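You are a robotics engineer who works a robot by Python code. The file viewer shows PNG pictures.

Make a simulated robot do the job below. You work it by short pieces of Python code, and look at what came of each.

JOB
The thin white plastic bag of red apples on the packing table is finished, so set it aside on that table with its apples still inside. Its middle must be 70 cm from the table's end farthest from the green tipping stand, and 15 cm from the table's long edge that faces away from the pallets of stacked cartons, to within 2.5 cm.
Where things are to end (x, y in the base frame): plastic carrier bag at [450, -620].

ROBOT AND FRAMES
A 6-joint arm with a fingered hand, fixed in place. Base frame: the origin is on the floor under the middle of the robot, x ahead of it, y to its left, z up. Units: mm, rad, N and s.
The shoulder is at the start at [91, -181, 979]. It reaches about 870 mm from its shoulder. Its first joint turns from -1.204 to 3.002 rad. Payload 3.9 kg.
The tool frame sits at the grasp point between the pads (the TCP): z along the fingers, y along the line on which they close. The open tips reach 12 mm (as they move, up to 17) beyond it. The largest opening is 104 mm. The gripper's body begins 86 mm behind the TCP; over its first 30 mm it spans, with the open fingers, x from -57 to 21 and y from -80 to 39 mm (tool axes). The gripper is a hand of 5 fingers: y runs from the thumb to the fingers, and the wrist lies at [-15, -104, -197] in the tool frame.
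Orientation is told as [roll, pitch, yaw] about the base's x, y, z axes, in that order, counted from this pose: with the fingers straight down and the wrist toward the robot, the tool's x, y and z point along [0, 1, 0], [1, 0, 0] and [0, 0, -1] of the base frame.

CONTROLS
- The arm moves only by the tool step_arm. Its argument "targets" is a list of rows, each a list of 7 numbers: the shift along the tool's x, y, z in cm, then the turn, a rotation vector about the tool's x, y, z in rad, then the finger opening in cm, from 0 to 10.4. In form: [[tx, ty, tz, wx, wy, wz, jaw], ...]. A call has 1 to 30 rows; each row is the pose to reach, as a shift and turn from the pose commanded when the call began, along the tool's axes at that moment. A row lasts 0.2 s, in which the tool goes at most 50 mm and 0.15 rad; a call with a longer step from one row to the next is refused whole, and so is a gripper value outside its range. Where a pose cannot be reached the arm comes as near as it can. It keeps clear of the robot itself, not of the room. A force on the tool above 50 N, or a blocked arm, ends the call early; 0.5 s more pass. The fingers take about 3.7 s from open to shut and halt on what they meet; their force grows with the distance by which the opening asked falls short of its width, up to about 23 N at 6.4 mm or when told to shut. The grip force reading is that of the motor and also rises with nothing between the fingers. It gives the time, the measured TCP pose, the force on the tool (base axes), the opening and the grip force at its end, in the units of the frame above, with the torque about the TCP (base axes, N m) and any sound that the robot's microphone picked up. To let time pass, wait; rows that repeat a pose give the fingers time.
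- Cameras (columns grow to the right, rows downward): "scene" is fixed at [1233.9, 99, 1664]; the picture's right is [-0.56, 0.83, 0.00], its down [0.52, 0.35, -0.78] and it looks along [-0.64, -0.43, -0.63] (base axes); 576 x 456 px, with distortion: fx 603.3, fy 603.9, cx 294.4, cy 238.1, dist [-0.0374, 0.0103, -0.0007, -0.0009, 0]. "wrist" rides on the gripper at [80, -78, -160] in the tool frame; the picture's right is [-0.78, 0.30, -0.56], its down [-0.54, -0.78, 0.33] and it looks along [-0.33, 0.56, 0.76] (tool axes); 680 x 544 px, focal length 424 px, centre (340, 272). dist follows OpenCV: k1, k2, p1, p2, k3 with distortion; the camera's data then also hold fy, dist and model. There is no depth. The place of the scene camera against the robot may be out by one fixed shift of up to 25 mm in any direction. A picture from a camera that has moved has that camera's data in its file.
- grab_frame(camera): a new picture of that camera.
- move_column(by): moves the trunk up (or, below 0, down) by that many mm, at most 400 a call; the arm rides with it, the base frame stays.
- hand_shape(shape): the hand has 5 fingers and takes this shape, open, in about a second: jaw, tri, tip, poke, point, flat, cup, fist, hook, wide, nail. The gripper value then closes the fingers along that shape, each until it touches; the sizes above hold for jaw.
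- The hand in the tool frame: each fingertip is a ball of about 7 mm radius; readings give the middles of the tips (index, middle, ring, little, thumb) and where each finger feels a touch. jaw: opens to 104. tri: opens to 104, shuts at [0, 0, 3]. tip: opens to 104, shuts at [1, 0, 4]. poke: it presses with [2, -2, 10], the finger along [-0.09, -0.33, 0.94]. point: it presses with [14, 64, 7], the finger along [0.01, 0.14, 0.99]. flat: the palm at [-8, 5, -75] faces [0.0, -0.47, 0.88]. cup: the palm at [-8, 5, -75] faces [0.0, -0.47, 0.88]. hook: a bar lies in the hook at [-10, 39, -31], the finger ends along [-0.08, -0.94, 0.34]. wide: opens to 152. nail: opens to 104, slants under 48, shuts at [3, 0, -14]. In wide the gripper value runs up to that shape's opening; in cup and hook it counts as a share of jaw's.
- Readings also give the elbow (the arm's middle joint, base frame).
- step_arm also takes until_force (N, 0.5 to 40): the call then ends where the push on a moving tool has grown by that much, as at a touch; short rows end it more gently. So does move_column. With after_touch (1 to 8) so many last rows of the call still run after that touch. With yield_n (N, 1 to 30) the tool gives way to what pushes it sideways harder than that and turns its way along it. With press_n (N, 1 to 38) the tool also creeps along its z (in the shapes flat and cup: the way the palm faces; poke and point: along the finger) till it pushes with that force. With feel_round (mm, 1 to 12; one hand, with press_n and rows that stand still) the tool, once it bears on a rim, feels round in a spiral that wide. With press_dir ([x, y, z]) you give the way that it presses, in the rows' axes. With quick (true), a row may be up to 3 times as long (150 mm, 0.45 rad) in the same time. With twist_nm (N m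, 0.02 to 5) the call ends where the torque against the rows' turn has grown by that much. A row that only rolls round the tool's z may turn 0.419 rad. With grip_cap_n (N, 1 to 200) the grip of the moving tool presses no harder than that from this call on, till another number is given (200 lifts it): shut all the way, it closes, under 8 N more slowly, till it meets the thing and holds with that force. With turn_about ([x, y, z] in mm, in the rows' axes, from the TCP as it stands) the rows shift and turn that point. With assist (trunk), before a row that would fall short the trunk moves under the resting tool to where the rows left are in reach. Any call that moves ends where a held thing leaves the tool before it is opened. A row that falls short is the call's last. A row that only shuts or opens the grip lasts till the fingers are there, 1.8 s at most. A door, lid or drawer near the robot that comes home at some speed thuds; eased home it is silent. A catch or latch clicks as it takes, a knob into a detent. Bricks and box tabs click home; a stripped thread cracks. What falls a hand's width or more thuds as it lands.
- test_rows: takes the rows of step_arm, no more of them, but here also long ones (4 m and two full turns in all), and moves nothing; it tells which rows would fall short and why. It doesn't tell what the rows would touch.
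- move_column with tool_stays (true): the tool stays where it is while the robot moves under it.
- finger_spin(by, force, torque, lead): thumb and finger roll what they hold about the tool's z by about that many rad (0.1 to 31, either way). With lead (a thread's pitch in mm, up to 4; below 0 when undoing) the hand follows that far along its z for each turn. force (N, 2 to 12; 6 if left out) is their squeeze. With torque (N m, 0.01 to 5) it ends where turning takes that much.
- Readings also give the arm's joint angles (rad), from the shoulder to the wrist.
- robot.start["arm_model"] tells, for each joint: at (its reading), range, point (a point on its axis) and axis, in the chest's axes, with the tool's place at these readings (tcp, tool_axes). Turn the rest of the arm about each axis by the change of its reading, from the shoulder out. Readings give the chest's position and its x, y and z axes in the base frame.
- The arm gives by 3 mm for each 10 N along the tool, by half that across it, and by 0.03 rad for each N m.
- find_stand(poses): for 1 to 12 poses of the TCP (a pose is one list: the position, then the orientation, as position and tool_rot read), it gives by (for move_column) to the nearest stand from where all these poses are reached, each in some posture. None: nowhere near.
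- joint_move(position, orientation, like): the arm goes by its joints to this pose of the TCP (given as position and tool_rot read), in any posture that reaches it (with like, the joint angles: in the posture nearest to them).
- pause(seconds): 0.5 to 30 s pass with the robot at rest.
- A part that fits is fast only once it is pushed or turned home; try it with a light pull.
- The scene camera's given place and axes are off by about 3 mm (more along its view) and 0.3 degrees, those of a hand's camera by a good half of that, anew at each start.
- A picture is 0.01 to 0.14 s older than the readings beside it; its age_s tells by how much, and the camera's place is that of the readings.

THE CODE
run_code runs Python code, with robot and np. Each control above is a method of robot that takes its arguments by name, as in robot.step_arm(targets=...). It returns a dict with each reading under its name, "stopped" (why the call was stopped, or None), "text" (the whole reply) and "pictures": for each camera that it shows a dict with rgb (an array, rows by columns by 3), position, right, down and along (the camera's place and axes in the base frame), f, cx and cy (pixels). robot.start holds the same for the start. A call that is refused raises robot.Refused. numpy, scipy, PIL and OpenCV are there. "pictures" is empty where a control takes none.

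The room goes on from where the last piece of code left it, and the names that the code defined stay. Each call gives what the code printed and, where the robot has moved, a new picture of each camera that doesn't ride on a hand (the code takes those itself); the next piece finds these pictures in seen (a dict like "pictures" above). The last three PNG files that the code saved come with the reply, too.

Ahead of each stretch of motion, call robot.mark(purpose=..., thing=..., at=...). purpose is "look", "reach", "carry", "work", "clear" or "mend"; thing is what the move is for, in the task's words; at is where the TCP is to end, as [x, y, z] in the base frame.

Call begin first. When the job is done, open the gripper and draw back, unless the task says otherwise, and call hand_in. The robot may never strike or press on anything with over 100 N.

Request:
begin()

```text
The code runs in /workdir/runs/start0.
time: 0.0
position: [257.2, -359.0, 1094.5]
tool_rot: [0.001, 0.0, 0.0]
ft_force: [-0.8, -0.8, 0.6]
wrist_torque: [0.03, 0.01, 0.02]
gripper_width: 103.9
finger_force: 0.1
shape: jaw
fingertips: [[6.2, 57.5, 2.3], [-10.9, 59.4, 3.9], [-27.9, 58.6, 0.1], [-43.1, 57.6, -18.8], [0.0, -58.7, 2.4]]
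joint angles: [1.475, 2.142, 0.0, 2.255, 2.313, -1.653, 0.56]
elbow: [-61.4, -458.5, 1077.3]
trunk travel left (down, up): [-107.0, 350.0]
chest position: [54.4, -4.7, 990.5]
chest axes: [[0.9498, 0.0013, -0.3128], [-0.0002, 1.0, 0.0035], [0.3128, -0.0033, 0.9498]]
at 0 s; pictures: scene
```

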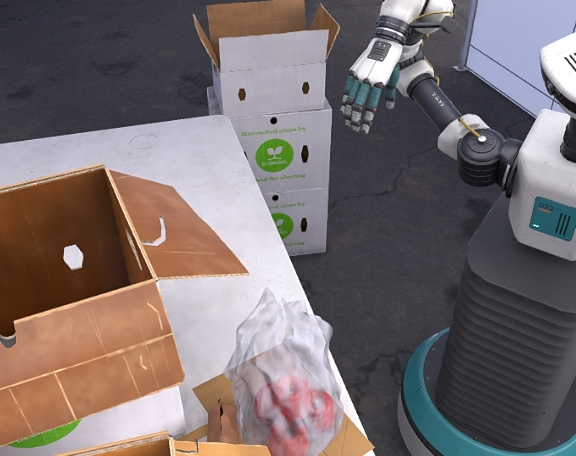

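```python
from PIL import Image
import json
print({k:v for k,v in robot.start.items() if k not in('pictures','text')})
s=robot.grab_frame(camera='scene'); w=robot.grab_frame(camera='wrist')
S0=s['pictures']['scene']; W0=w['pictures']['wrist']
for P in (S0,W0): print({k:v for k,v in P.items() if k!='rgb'})
Image.fromarray(S0['rgb']).resize((1152,912),Image.LANCZOS).save('s0.png')
Image.fromarray(W0['rgb']).resize((1360,1088),Image.LANCZOS).save('w0.png')
```

```text
{'stopped': None, 'time': 0.0, 'position': [257.2, -359.0, 1094.5], 'tool_rot': [0.001, 0.0, 0.0], 'ft_force': [-0.8, -0.8, 0.6], 'wrist_torque': [0.03, 0.01, 0.02], 'gripper_width': 103.9, 'finger_force': 0.1, 'shape': 'jaw', 'fingertips': [[6.2, 57.5, 2.3], [-10.9, 59.4, 3.9], [-27.9, 58.6, 0.1], [-43.1, 57.6, -18.8], [0.0, -58.7, 2.4]], 'joint angles': [1.475, 2.142, 0.0, 2.255, 2.313, -1.653, 0.56], 'elbow': [-61.4, -458.5, 1077.3], 'trunk travel left (down, up)': [-107.0, 350.0], 'chest position': [54.4, -4.7, 990.5], 'chest axes': [[0.9498, 0.0013, -0.3128], [-0.0002, 1.0, 0.0035], [0.3128, -0.0033, 0.9498]], 'arm_model': {'at': [1.47411, 2.14169, 0.0, 2.25531, 2.31274, -1.65213, 0.56025], 'range': [[-1.15192, 2.96706], [-0.40143, 2.56563], [0.0, 0.0], [0.03491, 2.51327], [-2.86234, 2.86234], [-2.00713, 2.00713], [-3.00197, 3.00197]], 'point': [[38.8, -108.1, 1.2], [38.7, -177.8, 1.4], [-14.8, -261.3, 6.9], [-136.8, -455.9, 49.2], [-107.2, -423.5, 140.7], [-3.0, -365.6, 319.8], [42.2, -365.8, 288.5]], 'axis': [[-0.0011, -1.0, 0.0034], [-0.0957, -0.0032, -0.9954], [0.0, 0.0, 0.0], [-0.837, 0.5415, 0.0787], [0.4148, 0.5341, 0.7367], [0.3026, -0.8445, 0.4419], [0.8216, -0.0039, -0.57]], 'slides': [False, False, False, False, False, False, False], 'tcp': [157.9, -351.7, 165.1], 'tool_axes': [[0.0004, 1.0, -0.0063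], [0.9497, 0.0016, 0.3131], [0.3131, -0.0061, -0.9497]]}}
{'position': array([1233.9,   99. , 1664. ]), 'right': array([-0.5578,  0.83  ,  0.    ]), 'down': array([ 0.5241,  0.3522, -0.7754]), 'along': array([-0.6436, -0.4325, -0.6315]), 'f': 603.3, 'cx': 294.4, 'cy': 238.1, 'fy': 603.9, 'dist': array([-0.0374,  0.0103, -0.0007, -0.0009,  0.    ]), 'model': 'radial', 'age_s': 0.104}
{'position': array([ 178. , -280.9, 1252.5]), 'right': array([ 0.2956, -0.7765,  0.5565]), 'down': array([-0.7765, -0.5346, -0.3335]), 'along': array([ 0.5564, -0.3334, -0.761 ]), 'f': 424.2, 'cx': 340.0, 'cy': 272.0, 'age_s': 0.043}
at 0 s; pictures: s0.png, w0.png
```

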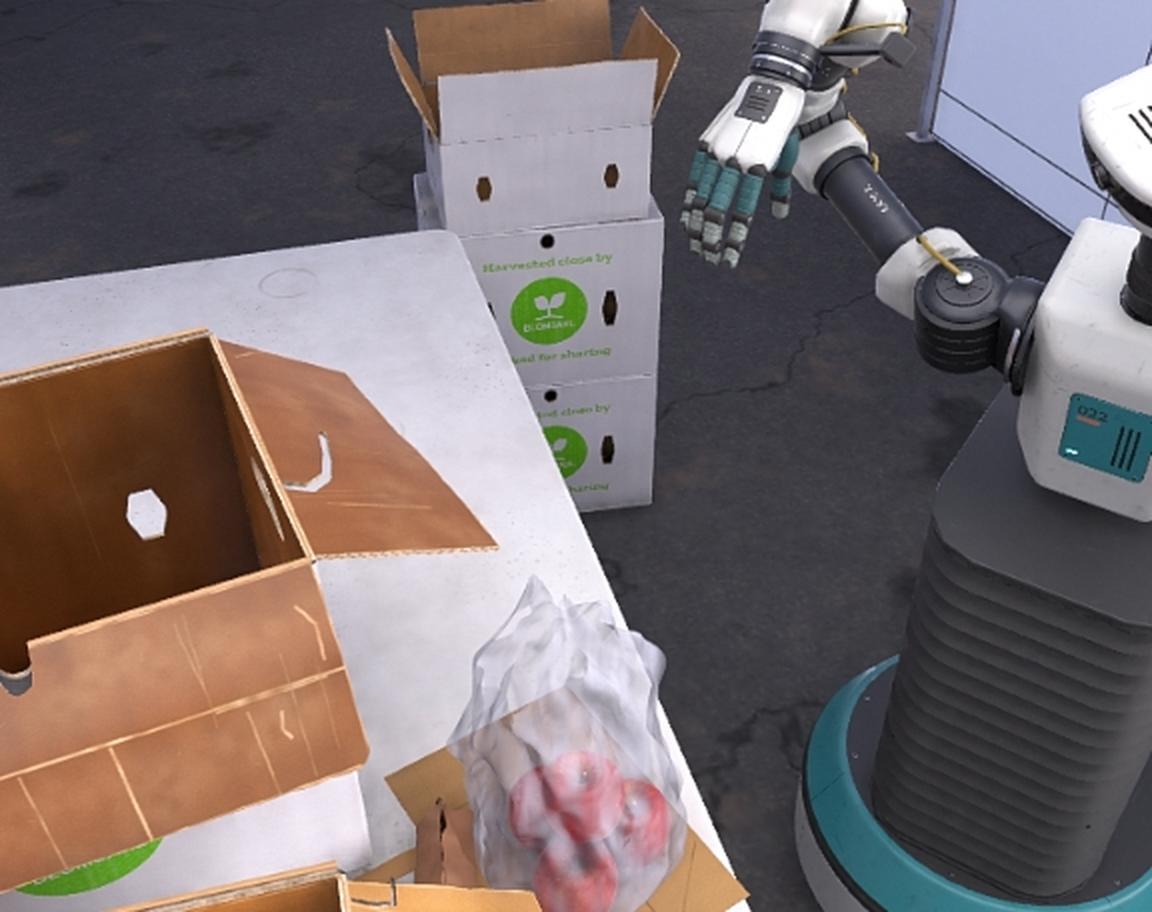

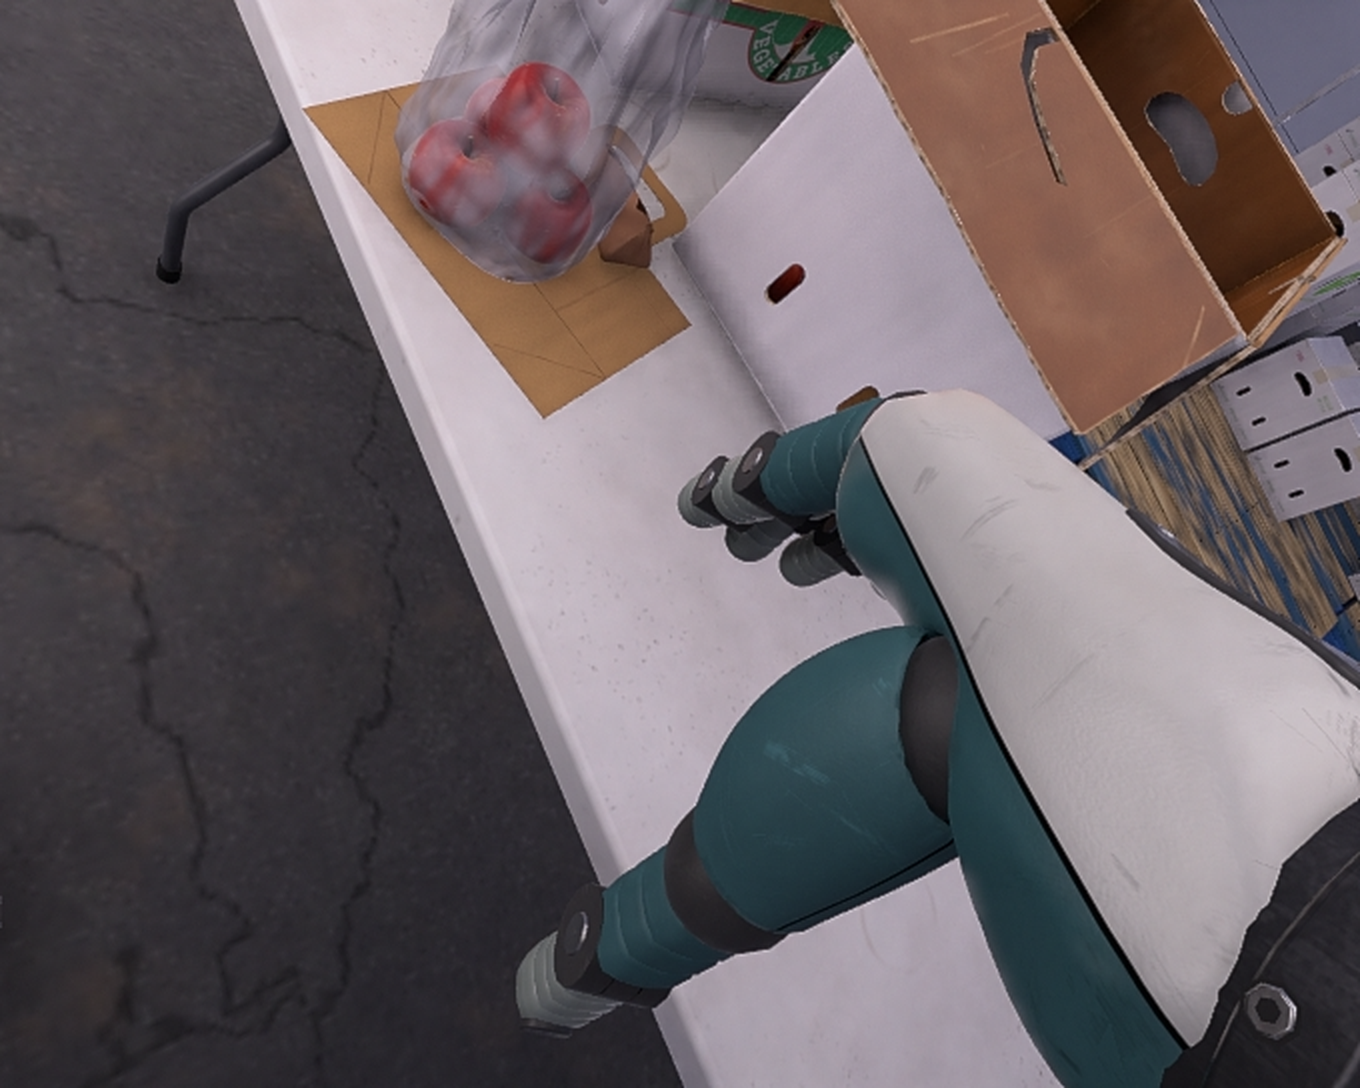

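```python
import cv2
from scipy.spatial.transform import Rotation as Rot
def ray(P,u,v):
    K=np.array([[P['f'],0,P['cx']],[0,P.get('fy',P['f']),P['cy']],[0,0,1.]])
    d=np.array(P.get('dist',np.zeros(5)),float)
    x,y=cv2.undistortPoints(np.array([[[u,v]]],float),K,d)[0,0]
    r=x*np.array(P['right'])+y*np.array(P['down'])+np.array(P['along'])
    return np.array(P['position'],float),r/np.linalg.norm(r)
def proj(P,X):
    X=np.atleast_2d(np.array(X,float))-P['position']
    c=np.stack([X@P['right'],X@P['down'],X@P['along']],1)
    K=np.array([[P['f'],0,P['cx']],[0,P.get('fy',P['f']),P['cy']],[0,0,1.]])
    d=np.array(P.get('dist',np.zeros(5)),float)
    return cv2.projectPoints(c,np.zeros(3),np.zeros(3),K,d)[0][:,0]
def tri(*obs):
    A=np.zeros((3,3));b=np.zeros(3);rs=[]
    for P,u,v in obs:
        o,r=ray(P,u,v);M=np.eye(3)-np.outer(r,r);A+=M;b+=M@o;rs.append((o,M))
    X=np.linalg.solve(A,b)
    return X.round(1),[round(float(np.linalg.norm(M@(X-o))),1) for o,M in rs]
def onz(P,u,v,z):
    o,r=ray(P,u,v);return (o+r*(z-o[2])/r[2]).round(1)
def crop(P,x0,y0,x1,y1,k,name):
    Image.fromarray(P['rgb'][y0:y1,x0:x1]).resize(((x1-x0)*k,(y1-y0)*k),Image.BICUBIC).save(name)
for n,a,b in [('paper1',(748,896),(303,108)),('paper2',(385,776),(691,324)),('paper3',(566,686),(545,418)),('flap a',(498,547),(833,3)),('flap b',(348,374),(1078,432)),('box c',(212,332),(1247,345)),('apple top stem',(585,775),(556,92)),('apple stem2',(645,800),(474,152))]:
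    print(n,tri((S0,a[0]/2,a[1]/2),(W0,b[0]/2,b[1]/2)))
R0=np.array([[0,1,0],[1,0,0],[0,0,-1.]]).T
tips=np.array(robot.start['fingertips'])@R0.T+robot.start['position']
print(proj(S0,tips)*2, proj(W0,tips)*2)
crop(S0,190,270,390,456,6,'a.png'); crop(W0,170,0,400,170,5,'b.png'); crop(S0,320,40,440,150,8,'c.png')
```

```text
paper1 (array([ 685.2, -105. ,  737.5]), [0.4, 0.4])
paper2 (array([ 765.1, -441.4,  739.9]), [3.1, 3.1])
paper3 (array([ 579.8, -366.3,  738.9]), [1.6, 1.6])
flap a (array([ 705. , -342.4, 1037.7]), [2.1, 2.1])
flap b (array([ 585.4, -604.7, 1023.3]), [5.1, 5.1])
box c (array([ 675.3, -670.8, 1092.2]), [6.0, 6.0])
apple top stem (array([ 731.6, -242.2,  855.5]), [0.0, 0.0])
apple stem2 (array([ 690.6, -213.8,  799.5]), [5.1, 5.1])
[[733.2754713  268.72100564]
 [716.48925508 266.03658424]
 [701.70809054 257.30228307]
 [689.58094374 235.01957387]
 [782.55956197 220.08629508]] [[706.87096028 489.5476264 ]
 [753.70640058 521.68351186]
 [808.03076573 552.73591949]
 [897.7115615  563.03670124]
 [560.01731775 965.92801393]]
at 0 s; pictures: a.png, b.png, c.png
```

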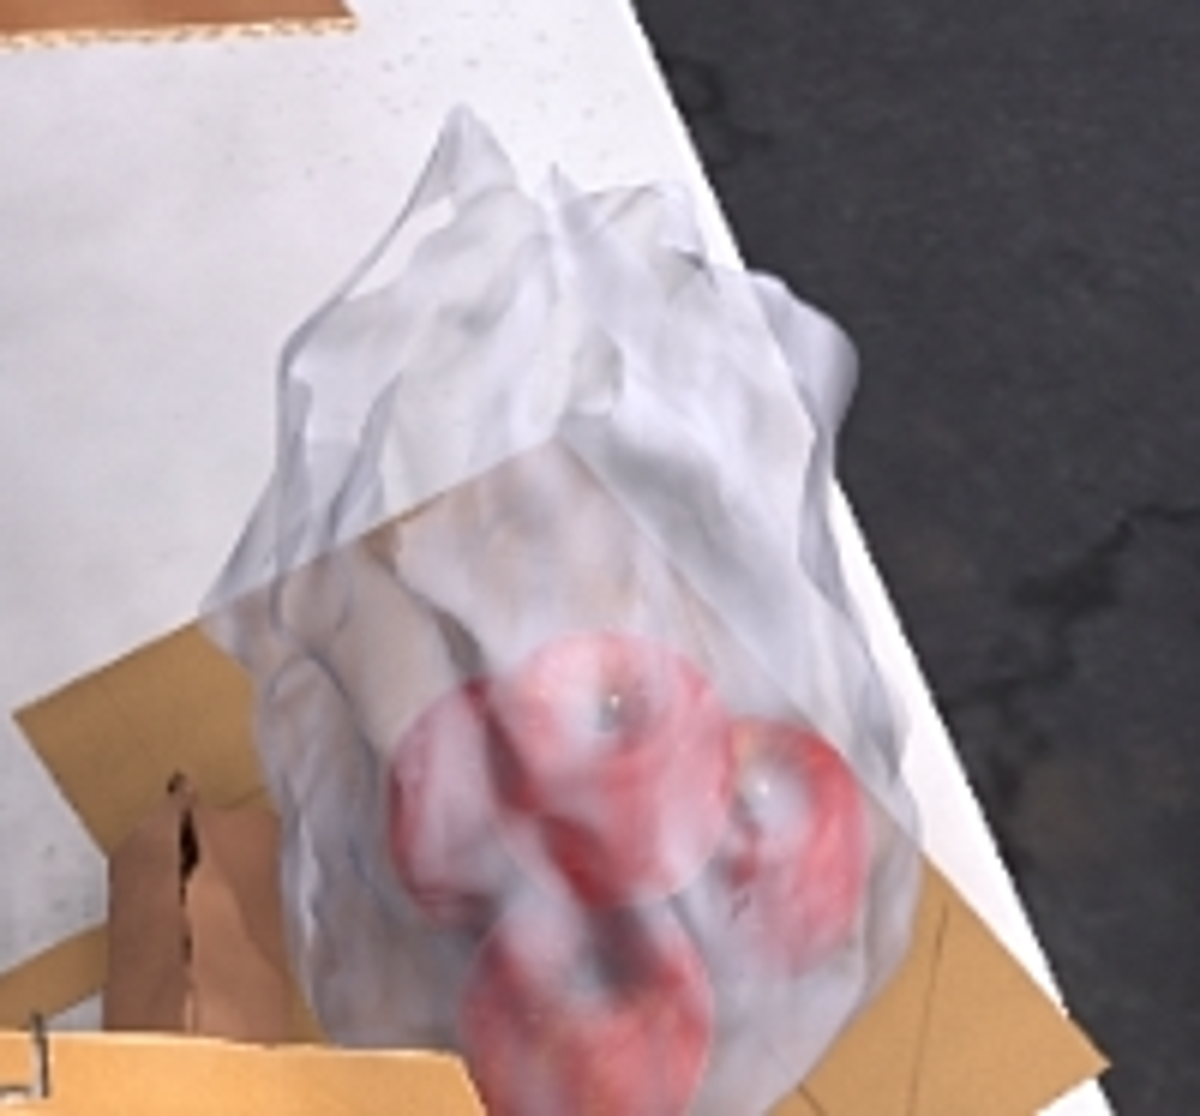

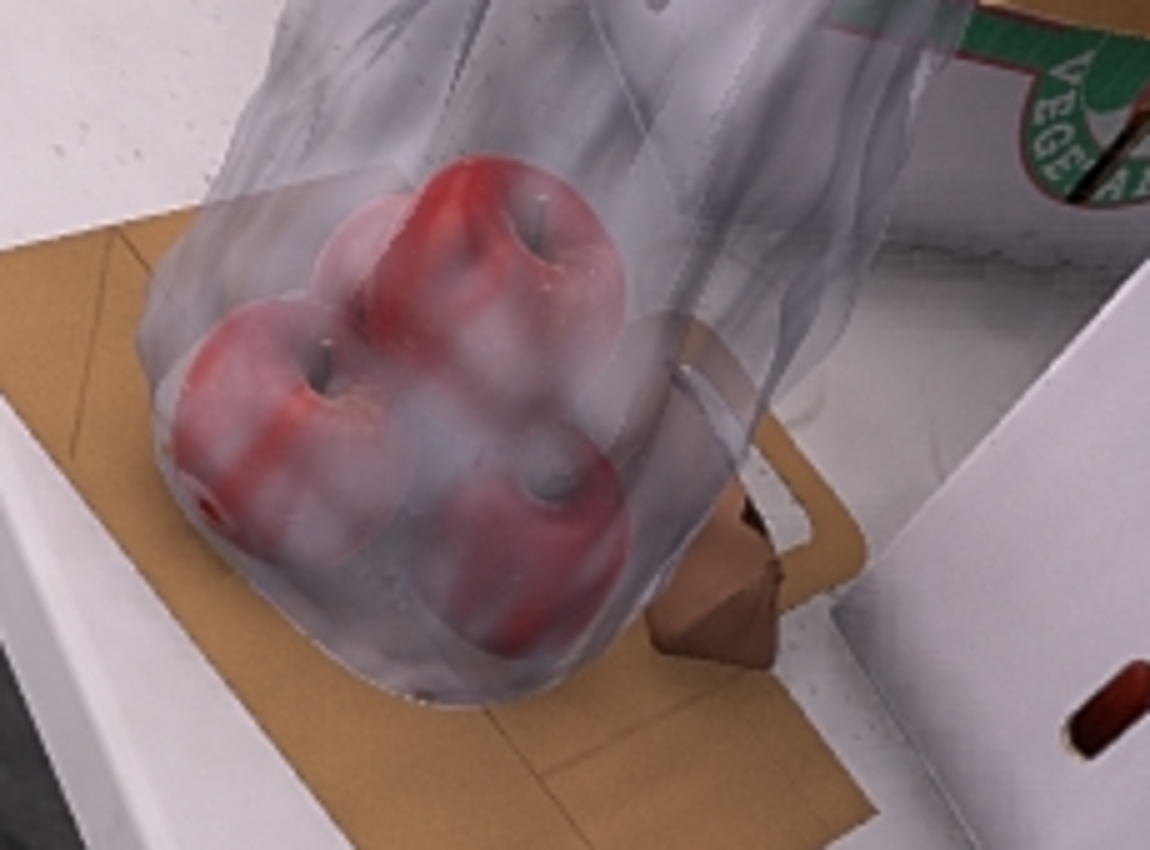

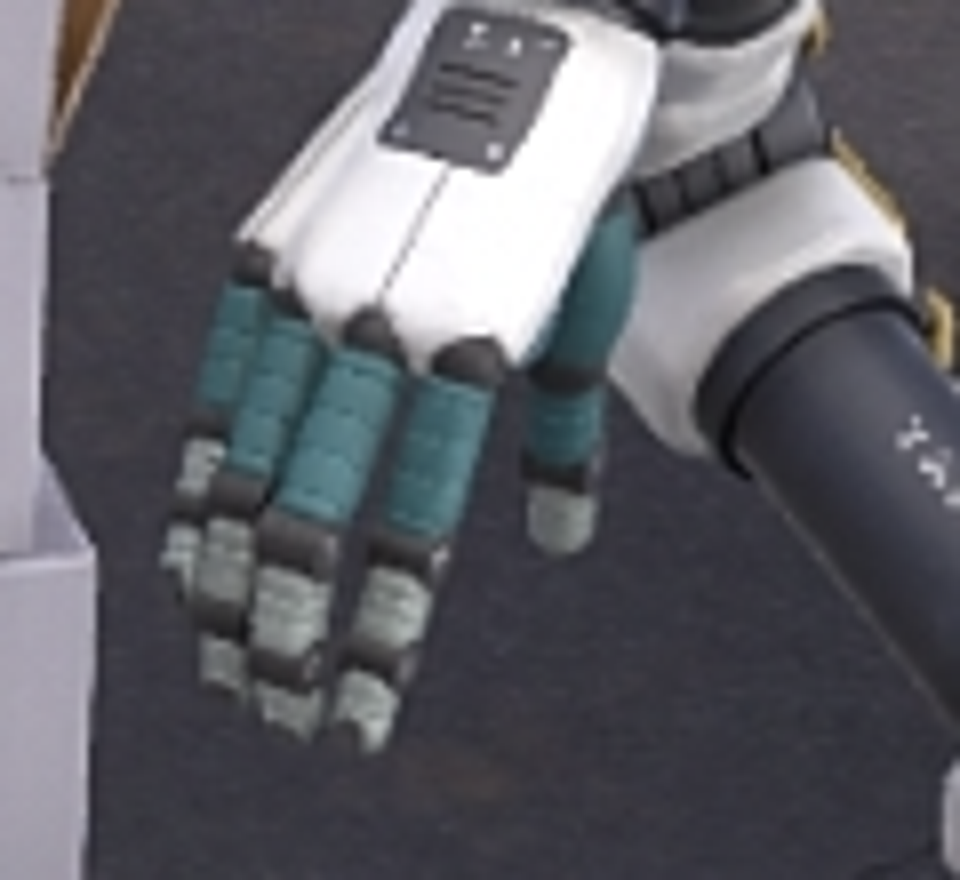

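```python
def fix(P,sh):
    Q=dict(P);Q['position']=np.array(P['position'])+sh;return Q
sh=3.5*S0['right']+10*S0['down']
for al in (-20,-10,0,10,20):
  S=fix(S0,sh+al*S0['along']);print(al,(sh+al*S0['along']).round(1))
  for n,a,b in [('paper1',(748,896),(303,108)),('paper2',(385,776),(691,324)),('paper3',(566,686),(545,418)),('flap b',(348,374),(1078,432)),('box c',(212,332),(1247,345)),('apple top stem',(585,774),(557,80)),('apple stem2',(634,803),(470,138))]:
    print('  ',n,tri((S,a[0]/2-.25,a[1]/2-.25),(W0,b[0]/2-.25,b[1]/2-.25)))
S=fix(S0,sh)
for p in [(458,237),(580,512),(748,905),(420,230),(0,287)]: print('edge',onz(S,p[0]/2,p[1]/2,732))
for p in [(255,0),(625,870)]: print('edgeW',onz(W0,p[0]/2,p[1]/2,732))
for z in (950,1000,1050,1100):
    print(z,[onz(S,190+u/6,270+v/6,z) for u,v in [(460,105),(555,165),(680,185),(855,360),(280,360),(200,610)]])
for yaw in (0,0.4,0.8,-0.4):
  print(yaw,robot.find_stand(poses=[[725,-235,1000,0,0,yaw],[725,-235,1100,0,0,yaw],[450,-620,1000,0,0,yaw]])['text'])
```

```text
-20 [16.2 15.1  4.9]
   paper1 (array([693.7, -97.5, 727.6]), [3.6, 3.6])
   paper2 (array([ 773.5, -439.8,  730.4]), [0.7, 0.7])
   paper3 (array([ 585.5, -363.5,  729.4]), [2.3, 2.3])
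   flap b (array([ 589.3, -605.2, 1019. ]), [2.1, 2.1])
   box c (array([ 680.3, -672.6, 1088.5]), [3.5, 3.5])
   apple top stem (array([ 743.1, -234.3,  854.1]), [3.2, 3.2])
   apple stem2 (array([ 707.4, -206.9,  793.7]), [2.6, 2.6])
-10 [ 9.7 10.8 -1.4]
   paper1 (array([692. , -99.1, 729.7]), [2.6, 2.6])
   paper2 (array([ 771.3, -439.2,  732.4]), [0.7, 0.7])
   paper3 (array([ 584.6, -363.5,  730.8]), [1.9, 1.9])
   flap b (array([ 588.4, -603.9, 1018.8]), [1.3, 1.3])
   box c (array([ 678.7, -670.7, 1088.1]), [2.4, 2.4])
   apple top stem (array([ 741.4, -234.9,  855.5]), [2.7, 2.7])
   apple stem2 (array([ 705.8, -207.7,  795.3]), [2.0, 2.0])
0 [ 3.3  6.4 -7.8]
   paper1 (array([ 690.2, -100.7,  731.8]), [1.7, 1.7])
   paper2 (array([ 769.1, -438.7,  734.3]), [0.6, 0.6])
   paper3 (array([ 583.6, -363.6,  732.3]), [1.6, 1.6])
   flap b (array([ 587.6, -602.7, 1018.7]), [0.4, 0.4])
   box c (array([ 677.1, -668.7, 1087.8]), [1.3, 1.3])
   apple top stem (array([ 739.8, -235.5,  856.9]), [2.3, 2.3])
   apple stem2 (array([ 704.2, -208.5,  797. ]), [1.4, 1.4])
10 [ -3.1   2.1 -14.1]
   paper1 (array([ 688.5, -102.3,  733.9]), [0.8, 0.8])
   paper2 (array([ 766.8, -438.1,  736.3]), [0.6, 0.6])
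   paper3 (array([ 582.6, -363.7,  733.7]), [1.3, 1.3])
   flap b (array([ 586.7, -601.4, 1018.6]), [0.5, 0.5])
   box c (array([ 675.4, -666.8, 1087.4]), [0.2, 0.2])
   apple top stem (array([ 738.1, -236. ,  858.2]), [1.8, 1.8])
   apple stem2 (array([ 702.6, -209.3,  798.6]), [0.8, 0.8])
20 [ -9.6  -2.2 -20.4]
   paper1 (array([ 686.7, -103.8,  736. ]), [0.1, 0.1])
   paper2 (array([ 764.6, -437.5,  738.3]), [0.6, 0.6])
   paper3 (array([ 581.7, -363.8,  735.1]), [1.0, 1.0])
   flap b (array([ 585.8, -600.2, 1018.4]), [1.3, 1.3])
   box c (array([ 673.8, -664.8, 1087.1]), [1.0, 1.0])
   apple top stem (array([ 736.4, -236.6,  859.6]), [1.3, 1.3])
   apple stem2 (array([ 701. , -210.1,  800.3]), [0.2, 0.2])
edge [  -91.9 -1040.6   732. ]
edge [ 356.  -499.1  732. ]
edge [697.5 -94.4 732. ]
edge [  -76.2 -1106.8   732. ]
edge [  416.8 -1521.3   732. ]
edgeW [749.1 -29.8 732. ]
edgeW [ 312.4 -555.7  732. ]
950 [array([ 652.8, -343.6,  950. ]), array([ 657.5, -307.9,  950. ]), array([ 644.7, -275. ,  950. ]), array([ 672.9, -202. ,  950. ]), array([ 756.4, -326.4,  950. ]), array([ 831.5, -292.2,  950. ])]
1000 [array([ 694.2, -311.8, 1000. ]), array([ 698.5, -278.6, 1000. ]), array([ 686.7, -248.1, 1000. ]), array([ 712.8, -180.2, 1000. ]), array([ 790.5, -295.8, 1000. ]), array([ 860.2, -264.1, 1000. ])]
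1050 [array([ 735.5, -280. , 1050. ]), array([ 739.5, -249.3, 1050. ]), array([ 728.6, -221.1, 1050. ]), array([ 752.8, -158.5, 1050. ]), array([ 824.5, -265.2, 1050. ]), array([ 888.9, -235.9, 1050. ])]
1100 [array([ 776.9, -248.2, 1100. ]), array([ 780.6, -220.1, 1100. ]), array([ 770.5, -194.2, 1100. ]), array([ 792.7, -136.7, 1100. ]), array([ 858.5, -234.7, 1100. ]), array([ 917.7, -207.8, 1100. ])]
0 by: 100.0
0.4 by: None
0.8 by: None
-0.4 by: None
at 0 s; pictures: scene
```

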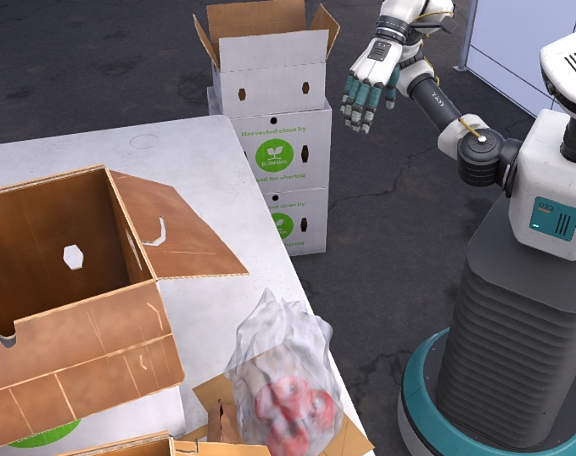

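```python
SH=np.array([-6.,0,-17.]); S=fix(S0,SH)
AM=robot.start['arm_model']
def Rrpy(r): return Rot.from_euler('xyz',r).as_matrix()@R0
def fk(q,st):
    R=np.eye(3);t=np.zeros(3);pts=[]
    for i in range(7):
        a=np.array(AM['axis'][i]);p=np.array(AM['point'][i]);pts.append(R@p+t)
        if np.linalg.norm(a)<.5: continue
        Ri=Rot.from_rotvec(a/np.linalg.norm(a)*(q[i]-AM['at'][i])).as_matrix()
        t=t+R@(p-Ri@p);R=R@Ri
    C=np.array(st['chest axes']).T;c=np.array(st['chest position'])
    return C@(R@np.array(AM['tcp'])+t)+c, C@R@np.array(AM['tool_axes']).T, np.array(pts)@C.T+c
st=robot.start
print(fk(st['joint angles'],st))
for pitch in (0,-0.3,-0.6,-0.9,-1.2,-1.57):
  out=[]
  for yaw in (-0.8,-0.4,0,0.4,0.8):
    out.append((yaw,robot.find_stand(poses=[[735,-240,1000,0,pitch,yaw],[735,-240,1100,0,pitch,yaw]]).get('by'),robot.find_stand(poses=[[450,-620,1000,0,pitch,yaw-0.4],[450,-620,1100,0,pitch,yaw-0.4]]).get('by')))
  print(pitch,out)
acc=np.mean([robot.grab_frame(camera='scene')['pictures']['scene']['rgb'].astype(float) for i in range(6)],0)
c=acc[275:400,210:350]; c=np.clip((c-130)*255/115,0,255).astype(np.uint8)
Image.fromarray(c).resize((140*8,125*8),Image.BICUBIC).save('a.png')
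```

```text
(array([ 255.77781034, -356.87199703, 1096.82694436]), array([[-1.46967193e-03,  9.99962869e-01,  4.99748174e-04],
       [ 1.00002118e+00,  1.48092887e-03, -2.80310476e-03],
       [-2.85317330e-03,  5.04599215e-04, -9.99983351e-01]]), array([[  91.64922   , -112.75352   ,  979.12477   ],
       [  91.63076478, -182.45431   ,  979.10202999],
       [  42.51057694, -266.0253812 , 1000.73517616],
       [ -60.21905403, -460.88477572, 1078.32507767],
       [  -3.56003754, -428.77918787, 1156.14993079],
       [ 151.30713193, -371.41006017, 1294.02629375],
       [ 184.45551393, -371.46935088, 1250.16437981]]))
0 [(-0.8, None, 200.0), (-0.4, 100.0, 200.0), (0, 100.0, 300.0), (0.4, None, 200.0), (0.8, None, 100.0)]
-0.3 [(-0.8, 0.0, 0.0), (-0.4, 0.0, -100.0), (0, 0.0, -100.0), (0.4, 0.0, None), (0.8, None, 200.0)]
-0.6 [(-0.8, 0.0, -100.0), (-0.4, 0.0, None), (0, 0.0, None), (0.4, 0.0, None), (0.8, 0.0, None)]
-0.9 [(-0.8, 0.0, 200.0), (-0.4, 0.0, None), (0, 0.0, None), (0.4, 0.0, None), (0.8, 0.0, None)]
-1.2 [(-0.8, 0.0, 200.0), (-0.4, 0.0, 300.0), (0, 0.0, None), (0.4, 0.0, 300.0), (0.8, -100.0, None)]
-1.57 [(-0.8, 0.0, 100.0), (-0.4, 0.0, 200.0), (0, 0.0, 300.0), (0.4, 0.0, None), (0.8, -100.0, None)]
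at 0 s; pictures: scene, a.png
```

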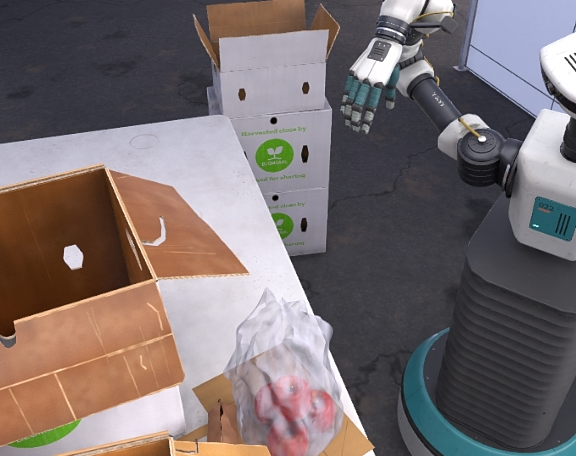

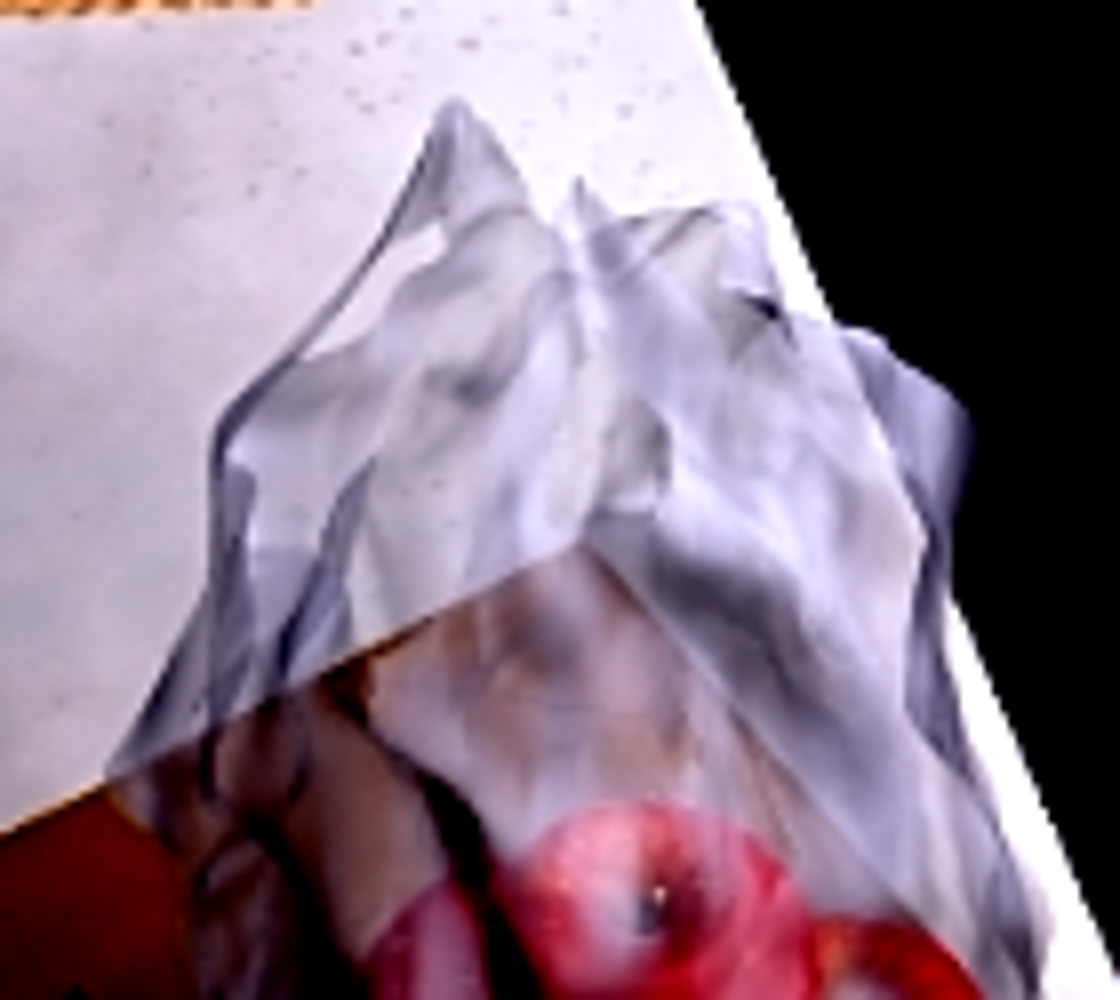

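```python
from scipy.optimize import least_squares
from scipy.spatial.transform import Slerp
from scipy.interpolate import PchipInterpolator, CubicSpline
RNG=np.array(AM['range']);IDX=[0,1,3,4,5,6]
def ik(p,R,q0,st):
    def f(x):
        q=np.zeros(7);q[IDX]=x;pp,RR,_=fk(q,st)
        return np.r_[(pp-p),200*Rot.from_matrix(RR@R.T).as_rotvec()]
    r=least_squares(f,np.clip(np.array(q0)[IDX],RNG[IDX,0]+1e-3,RNG[IDX,1]-1e-3),bounds=(RNG[IDX,0],RNG[IDX,1]))
    q=np.zeros(7);q[IDX]=r.x;return q,np.linalg.norm(r.fun)
CMD=[np.array(st['position']),Rrpy(st['tool_rot']),10.4]
def rel(p,R,j,base=None):
    b=base or CMD
    return list(map(float,np.r_[b[1].T@(p-b[0])/10,Rot.from_matrix(b[1].T@R).as_rotvec(),j]))
def path(wps,n,ease=True):
    P=[CMD[0]]+[np.array(w[0],float) for w in wps];Rs=[CMD[1]]+[Rrpy(w[1]) if np.ndim(w[1])==1 else w[1] for w in wps];J=[CMD[2]]+[w[2] for w in wps]
    rv=np.array([Rot.from_matrix(CMD[1].T@R).as_rotvec() for R in Rs])
    d=np.r_[0,np.cumsum([max(np.linalg.norm(P[i+1]-P[i]),200*np.linalg.norm(rv[i+1]-rv[i]),1) for i in range(len(wps))])];d/=d[-1]
    fp=PchipInterpolator(d,np.array(P));fr=PchipInterpolator(d,rv);fj=PchipInterpolator(d,J)
    t=np.arange(1,n+1)/n
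    if ease: t=0.5-0.5*np.cos(np.pi*t)
    return [(fp(s),CMD[1]@Rot.from_rotvec(fr(s)).as_matrix(),round(float(np.clip(fj(s),min(J),max(J))),3)) for s in t]
def rows(ps): return [rel(*p) for p in ps]
def show(r):
    print({k:v for k,v in r.items() if k not in('pictures','text','chest axes')})
def go(ps,**k):
    global st
    r=robot.step_arm(targets=rows(ps),**k);st=r
    if r['stopped'] or np.linalg.norm(np.array(r['position'])-ps[-1][0])>10:
        print('!!',r['text']);CMD[:]=[np.array(r['position']),Rrpy(r['tool_rot']),ps[-1][2]]
    else: CMD[:]=list(ps[-1]);show(r)
    return r
def chk(ps,s=None,step=1):
    s=s or st;q=s['joint angles']
    for i,(p,R,j) in enumerate(ps):
        q,e=ik(p,R,q,s)
        if i%step==0 or i==len(ps)-1:
            pts=fk(q,s)[2];print(p.round(),q.round(2),round(e,1),'elb',pts[3].round(),'wr',pts[5].round())
ps=path([([500,-270,1130],[0,-0.4,0],10.4)],12)
chk(ps,step=2);print(robot.test_rows(targets=rows(ps))['text'])
ps2=path([([500,-270,1130],[0,-0.4,0],10.4),([735,-240,1000],[0,-0.6,0],10.4),([735,-240,1100],[0,-0.6,0],10.4),([450,-620,1050],[0,-0.5,-1.0],10.4)],24,False)
chk(ps2)
```

```text
[ 261. -357. 1095.] [ 1.48  2.1   0.    2.26  2.29 -1.67  0.58] 0.0 elb [ -51. -468. 1073.] wr [ 156. -373. 1292.]
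[ 293. -346. 1100.] [ 1.35  2.23  0.    2.27  2.28 -1.44  0.54] 0.0 elb [ -66. -445. 1108.] wr [ 177. -361. 1290.]
[ 347. -326. 1108.] [ 1.15  2.42  0.    2.27  2.3  -1.09  0.5 ] 0.0 elb [ -71. -401. 1169.] wr [ 215. -341. 1287.]
[ 410. -303. 1117.] [ 0.96  2.57  0.    2.27  2.29 -0.76  0.53] 4.4 elb [ -50. -363. 1220.] wr [ 257. -322. 1278.]
[ 464. -283. 1125.] [ 0.83  2.57  0.    2.31  2.   -0.53  0.78] 14.2 elb [ -20. -363. 1235.] wr [ 291. -308. 1260.]
[ 496. -272. 1129.] [ 0.74  2.57  0.    2.31  1.73 -0.43  1.02] 16.6 elb [   4. -363. 1244.] wr [ 313. -296. 1252.]
[ 500. -270. 1130.] [ 0.73  2.57  0.    2.31  1.69 -0.42  1.06] 16.7 elb [   7. -363. 1245.] wr [ 316. -294. 1252.]
would fall short: row 7, 8, 9, 10, 11, 12 (row 7: joint 2 at its end (1 is at the shoulder); short by 23.0 mm and 0.035 rad; another posture of the arm reaches the last pose; with assist the robot looks for a place from which the rows are in reach)
fingertips at the last pose, as now bent (base frame): [[553.0, -262.0, 1152.0], [555.0, -279.0, 1151.0], [553.0, -296.0, 1155.0], [544.0, -311.0, 1172.0], [445.0, -268.0, 1107.0]]
[ 301. -339. 1110.] [ 1.28  2.35  0.    2.25  2.35 -1.32  0.48] 0.0 elb [ -83. -417. 1137.] wr [ 180. -354. 1298.]
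[ 345. -319. 1120.] [ 1.13  2.52  0.    2.24  2.4  -1.03  0.44] 0.0 elb [ -83. -375. 1187.] wr [ 209. -335. 1297.]
[ 388. -302. 1126.] [ 1.03  2.57  0.    2.26  2.35 -0.82  0.48] 6.7 elb [ -67. -363. 1209.] wr [ 236. -324. 1287.]
[ 431. -288. 1129.] [ 0.94  2.57  0.    2.3   2.18 -0.64  0.63] 13.7 elb [ -45. -363. 1223.] wr [ 263. -315. 1272.]
[ 473. -276. 1130.] [ 0.82  2.57  0.    2.32  1.89 -0.49  0.88] 16.6 elb [ -16. -363. 1237.] wr [ 294. -301. 1258.]
[ 515. -267. 1129.] [ 0.68  2.57  0.    2.29  1.58 -0.39  1.15] 16.2 elb [  21. -363. 1249.] wr [ 330. -291. 1248.]
[ 565. -260. 1112.] [ 0.5   2.57  0.    2.22  1.2  -0.32  1.48] 11.3 elb [  72. -363. 1258.] wr [ 376. -282. 1229.]
[ 618. -253. 1084.] [ 0.29  2.57  0.    2.09  0.72 -0.27  1.9 ] 7.9 elb [ 130. -363. 1256.] wr [ 426. -275. 1198.]
[ 668. -247. 1051.] [ 0.09  2.57  0.    1.91  0.17 -0.22  2.41] 12.3 elb [ 183. -363. 1243.] wr [ 470. -277. 1157.]
[ 708. -243. 1021.] [-0.04  2.57  0.    1.79 -0.27 -0.25  2.84] 27.3 elb [ 216. -363. 1229.] wr [ 492. -284. 1115.]
[ 732. -240. 1003.] [-0.11  2.57  0.    1.75 -0.42 -0.33  3.  ] 39.5 elb [ 234. -363. 1219.] wr [ 502. -289. 1086.]
[ 735. -240. 1014.] [-0.1   2.57  0.    1.74 -0.42 -0.31  3.  ] 43.2 elb [ 231. -363. 1221.] wr [ 502. -290. 1094.]
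[ 735. -240. 1078.] [ 0.01  2.57  0.    1.72 -0.32 -0.22  2.92] 55.3 elb [ 203. -363. 1235.] wr [ 491. -294. 1147.]
[ 735. -240. 1100.] [ 0.05  2.57  0.    1.71 -0.27 -0.18  2.87] 59.9 elb [ 194. -363. 1239.] wr [ 487. -296. 1167.]
[ 730. -247. 1100.] [ 0.05  2.57  0.    1.71 -0.21 -0.15  2.81] 52.9 elb [ 193. -363. 1239.] wr [ 488. -299. 1172.]
[ 718. -262. 1099.] [ 0.05  2.57  0.    1.7  -0.08 -0.12  2.69] 38.8 elb [ 193. -363. 1239.] wr [ 492. -304. 1182.]
[ 702. -284. 1098.] [ 0.07  2.57  0.    1.76  0.26 -0.19  2.37] 25.0 elb [ 188. -363. 1241.] wr [ 491. -305. 1187.]
[ 680. -314. 1096.] [ 0.13  2.57  0.    1.87  0.62 -0.33  2.04] 13.6 elb [ 172. -363. 1247.] wr [ 476. -306. 1194.]
[ 653. -350. 1093.] [ 0.2   2.57  0.    1.94  0.9  -0.47  1.81] 0.5 elb [ 155. -363. 1251.] wr [ 462. -311. 1204.]
[ 621. -392. 1088.] [ 0.28  2.45  0.    2.01  0.97 -0.64  1.69] 0.0 elb [ 130. -395. 1232.] wr [ 438. -333. 1202.]
[ 584. -441. 1082.] [ 0.39  2.27  0.    2.06  0.98 -0.87  1.57] 0.0 elb [ 105. -435. 1195.] wr [ 412. -359. 1199.]
[ 543. -495. 1074.] [ 0.53  2.04  0.    2.09  0.94 -1.15  1.42] 0.0 elb [  89. -478. 1131.] wr [ 386. -390. 1193.]
[ 499. -555. 1063.] [ 0.76  1.67  0.    2.07  0.77 -1.52  1.17] 0.0 elb [ 104. -512. 1022.] wr [ 361. -428. 1184.]
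[ 450. -620. 1050.] [ 1.02  1.34  0.    1.92  0.46 -1.83  0.85] 14.7 elb [ 164. -504.  940.] wr [ 355. -468. 1185.]
at 0 s; pictures: scene
```

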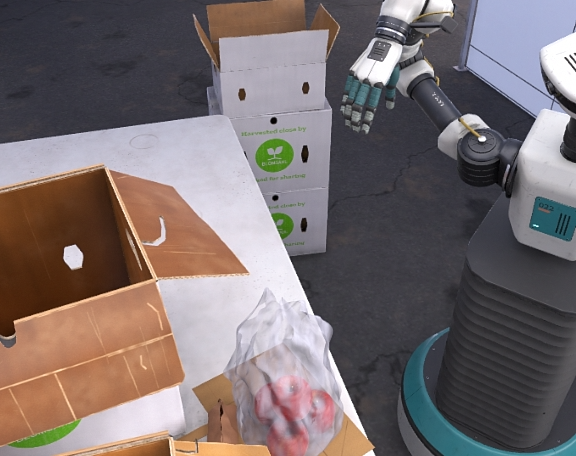

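```python
import time
AX=np.array(AM['axis']);AX[IDX]/=np.linalg.norm(AX[IDX],axis=1)[:,None];PT=np.array(AM['point']);AT=np.array(AM['at'])
KK=[np.array([[0,-a[2],a[1]],[a[2],0,-a[0]],[-a[1],a[0],0]]) for a in AX];K2=[k@k for k in KK];I3=np.eye(3)
TA=Rot.from_matrix(np.array(AM['tool_axes']).T).as_matrix();TCP=np.array(AM['tcp'])
def fk(q,st,jac=False):
    R=I3;t=np.zeros(3);pts=[];ax=[]
    for i in range(7):
        pts.append(R@PT[i]+t);ax.append(R@AX[i])
        if i==2: continue
        d=q[i]-AT[i];Ri=I3+np.sin(d)*KK[i]+(1-np.cos(d))*K2[i]
        t=t+R@(PT[i]-Ri@PT[i]);R=R@Ri
    C=np.array(st['chest axes']).T;c=np.array(st['chest position'])
    out=(C@(R@TCP+t)+c, C@R@TA, np.array(pts)@C.T+c)
    return out+(np.array(ax)@C.T,) if jac else out
def ik(p,R,q0,st,it=40):
    q=np.array(q0,float)
    for k in range(it):
        pp,RR,pts,ax=fk(q,st,True)
        e=np.r_[p-pp,200*cv2.Rodrigues(R@RR.T)[0][:,0]];n=np.linalg.norm(e)
        if n<.1:break
        J=np.c_[np.cross(ax,pp-pts),200*ax].T
        dq=J.T@np.linalg.solve(J@J.T+25*np.eye(6),e);m=np.abs(dq).max()
        if m>.5:dq*=.5/m
        q=np.clip(q+dq,RNG[:,0],RNG[:,1])
    return q,n
rg=np.random.default_rng(0)
def allik(p,R,s=None,n=25):
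    sol=[]
    for k in range(n):
        q,e=ik(np.array(p,float),R,rg.uniform(RNG[:,0],RNG[:,1]),s or st,25)
        if e<.5 and not any(np.abs(q-x).max()<.05 for x in sol): sol.append(q)
    return sol
t0=time.time()
for p,yaws in (([735,-240,1020],(-0.8,-0.4,0,0.4,.8)),([450,-620,1020],(-1.6,-1.2,-.8,-.4,0))):
  for pitch in (0,-0.4,-.8,-1.2):
    for yaw in yaws:
        print(p,pitch,yaw,[list(map(float,q[IDX].round(2))) for q in allik(p,Rrpy([0,pitch,yaw]))])
print(time.time()-t0)
```

```text
[735, -240, 1020] 0 -0.8 [[1.91, -0.11, 0.7, -0.51, -1.82, 0.66], [1.88, 0.09, 0.93, 2.71, 1.95, -2.71]]
[735, -240, 1020] 0 -0.4 [[1.85, -0.05, 0.9, -0.28, -1.83, 0.3]]
[735, -240, 1020] 0 0 [[1.85, 0.02, 0.96, 0.01, -1.84, -0.01]]
[735, -240, 1020] 0 0.4 [[1.93, 0.3, 0.68, -2.75, 1.75, 2.62], [1.91, 0.09, 0.86, 0.3, -1.85, -0.32]]
[735, -240, 1020] 0 0.8 []
[735, -240, 1020] -0.4 -0.8 [[1.62, -0.21, 1.12, -0.86, -1.62, 0.56]]
[735, -240, 1020] -0.4 -0.4 [[1.56, -0.13, 1.38, -0.47, -1.62, 0.22]]
[735, -240, 1020] -0.4 0 [[1.54, 0.03, 1.5, 0.03, -1.68, -0.0]]
[735, -240, 1020] -0.4 0.4 [[1.58, 0.2, 1.44, 0.54, -1.7, -0.19], [1.6, 0.42, 1.17, -2.39, 1.54, 2.75]]
[735, -240, 1020] -0.4 0.8 [[1.71, 0.3, 1.15, 0.94, -1.73, -0.5], [1.75, 0.43, 0.74, -2.14, 1.6, 2.29]]
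[735, -240, 1020] -0.8 -0.8 [[1.37, -0.29, 1.33, -1.18, -1.23, 0.61], [1.34, -0.14, 1.72, 2.2, 1.4, -2.86]]
[735, -240, 1020] -0.8 -0.4 [[1.3, -0.2, 1.64, -0.62, -1.21, 0.2]]
[735, -240, 1020] -0.8 0 [[1.27, 0.04, 1.8, 0.03, -1.31, 0.01]]
[735, -240, 1020] -0.8 0.4 [[1.29, 0.32, 1.75, 0.72, -1.27, -0.12], [1.31, 0.54, 1.41, -2.11, 1.08, 2.76]]
[735, -240, 1020] -0.8 0.8 [[1.47, 0.5, 0.98, -1.7, 1.29, 2.24], [1.43, 0.46, 1.43, 1.31, -1.33, -0.47]]
[735, -240, 1020] -1.2 -0.8 [[1.15, -0.26, 1.39, -1.57, -0.84, 0.94], [1.11, -0.2, 1.81, 1.96, 0.92, -2.71]]
[735, -240, 1020] -1.2 -0.4 [[1.05, 0.15, 1.94, 2.73, 0.89, -2.85], [1.06, -0.2, 1.69, -0.82, -0.66, 0.39]]
[735, -240, 1020] -1.2 0 [[1.04, 0.48, 1.81, -2.81, 0.66, -2.97], [1.03, 0.04, 1.88, 0.02, -0.75, 0.02]]
[735, -240, 1020] -1.2 0.4 [[-0.37, 2.56, 1.48, -1.08, -0.99, -2.7], [1.07, 0.52, 1.46, -1.71, 0.56, 2.41], [1.05, 0.38, 1.84, 0.84, -0.72, -0.19]]
[735, -240, 1020] -1.2 0.8 [[1.25, 0.48, 1.06, -1.23, 0.99, 1.95], [1.21, 0.56, 1.51, 1.71, -0.89, -0.71]]
[450, -620, 1020] 0 -1.6 [[0.2, 2.25, 1.13, -1.51, 1.52, -1.92], [0.27, 2.23, 1.58, 1.58, -1.55, 1.63]]
[450, -620, 1020] 0 -1.2 [[0.4, 2.12, 1.22, -1.57, 1.41, -2.28], [0.48, 2.05, 1.67, 1.44, -1.49, 1.27]]
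[450, -620, 1020] 0 -0.8 [[0.67, 1.88, 1.66, 1.42, -1.46, 0.83], [0.56, 1.98, 1.21, -1.54, 1.35, -2.72], [1.5, 1.28, 1.3, -2.52, 1.98, -2.99]]
[450, -620, 1020] 0 -0.4 [[0.75, 1.84, 1.56, 1.6, -1.4, 0.36], [1.52, 1.31, 1.16, -2.28, 1.9, 2.94]]
[450, -620, 1020] 0 0 [[0.58, 1.98, 1.35, 2.05, -1.28, -0.21], [1.67, 1.24, 0.95, -2.25, 1.97, 2.5], [0.47, 1.91, 0.94, -1.01, 1.36, 2.54]]
[450, -620, 1020] -0.4 -1.6 [[0.3, 2.1, 1.86, 1.08, -1.73, 1.86], [0.24, 2.29, 1.46, -1.89, 1.53, -1.6]]
[450, -620, 1020] -0.4 -1.2 [[1.03, 1.2, 1.89, 0.28, -1.97, 0.88], [0.71, 1.9, 1.65, -2.19, 1.52, -2.03], [0.82, 1.46, 1.95, 0.55, -1.86, 1.15]]
[450, -620, 1020] -0.4 -0.8 []
[450, -620, 1020] -0.4 -0.4 []
[450, -620, 1020] -0.4 0 []
[450, -620, 1020] -0.8 -1.6 [[0.18, 1.97, 1.99, 0.57, -1.95, 1.94], [0.15, 2.33, 1.71, -2.25, 1.66, -1.3], [1.06, 0.78, 1.73, -0.74, -1.8, 0.72]]
[450, -620, 1020] -0.8 -1.2 []
[450, -620, 1020] -0.8 -0.8 []
[450, -620, 1020] -0.8 -0.4 []
[450, -620, 1020] -0.8 0 []
[450, -620, 1020] -1.2 -1.6 [[0.76, 0.87, 1.77, -0.96, -1.59, 0.98], [-0.04, 2.35, 1.83, -2.58, 1.92, -1.09], [0.72, 1.25, 2.07, 2.52, 1.9, -2.25]]
[450, -620, 1020] -1.2 -1.2 []
[450, -620, 1020] -1.2 -0.8 []
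[450, -620, 1020] -1.2 -0.4 []
[450, -620, 1020] -1.2 0 []
2.6037189960479736
at 0 s; pictures: none, as the robot has not moved
```

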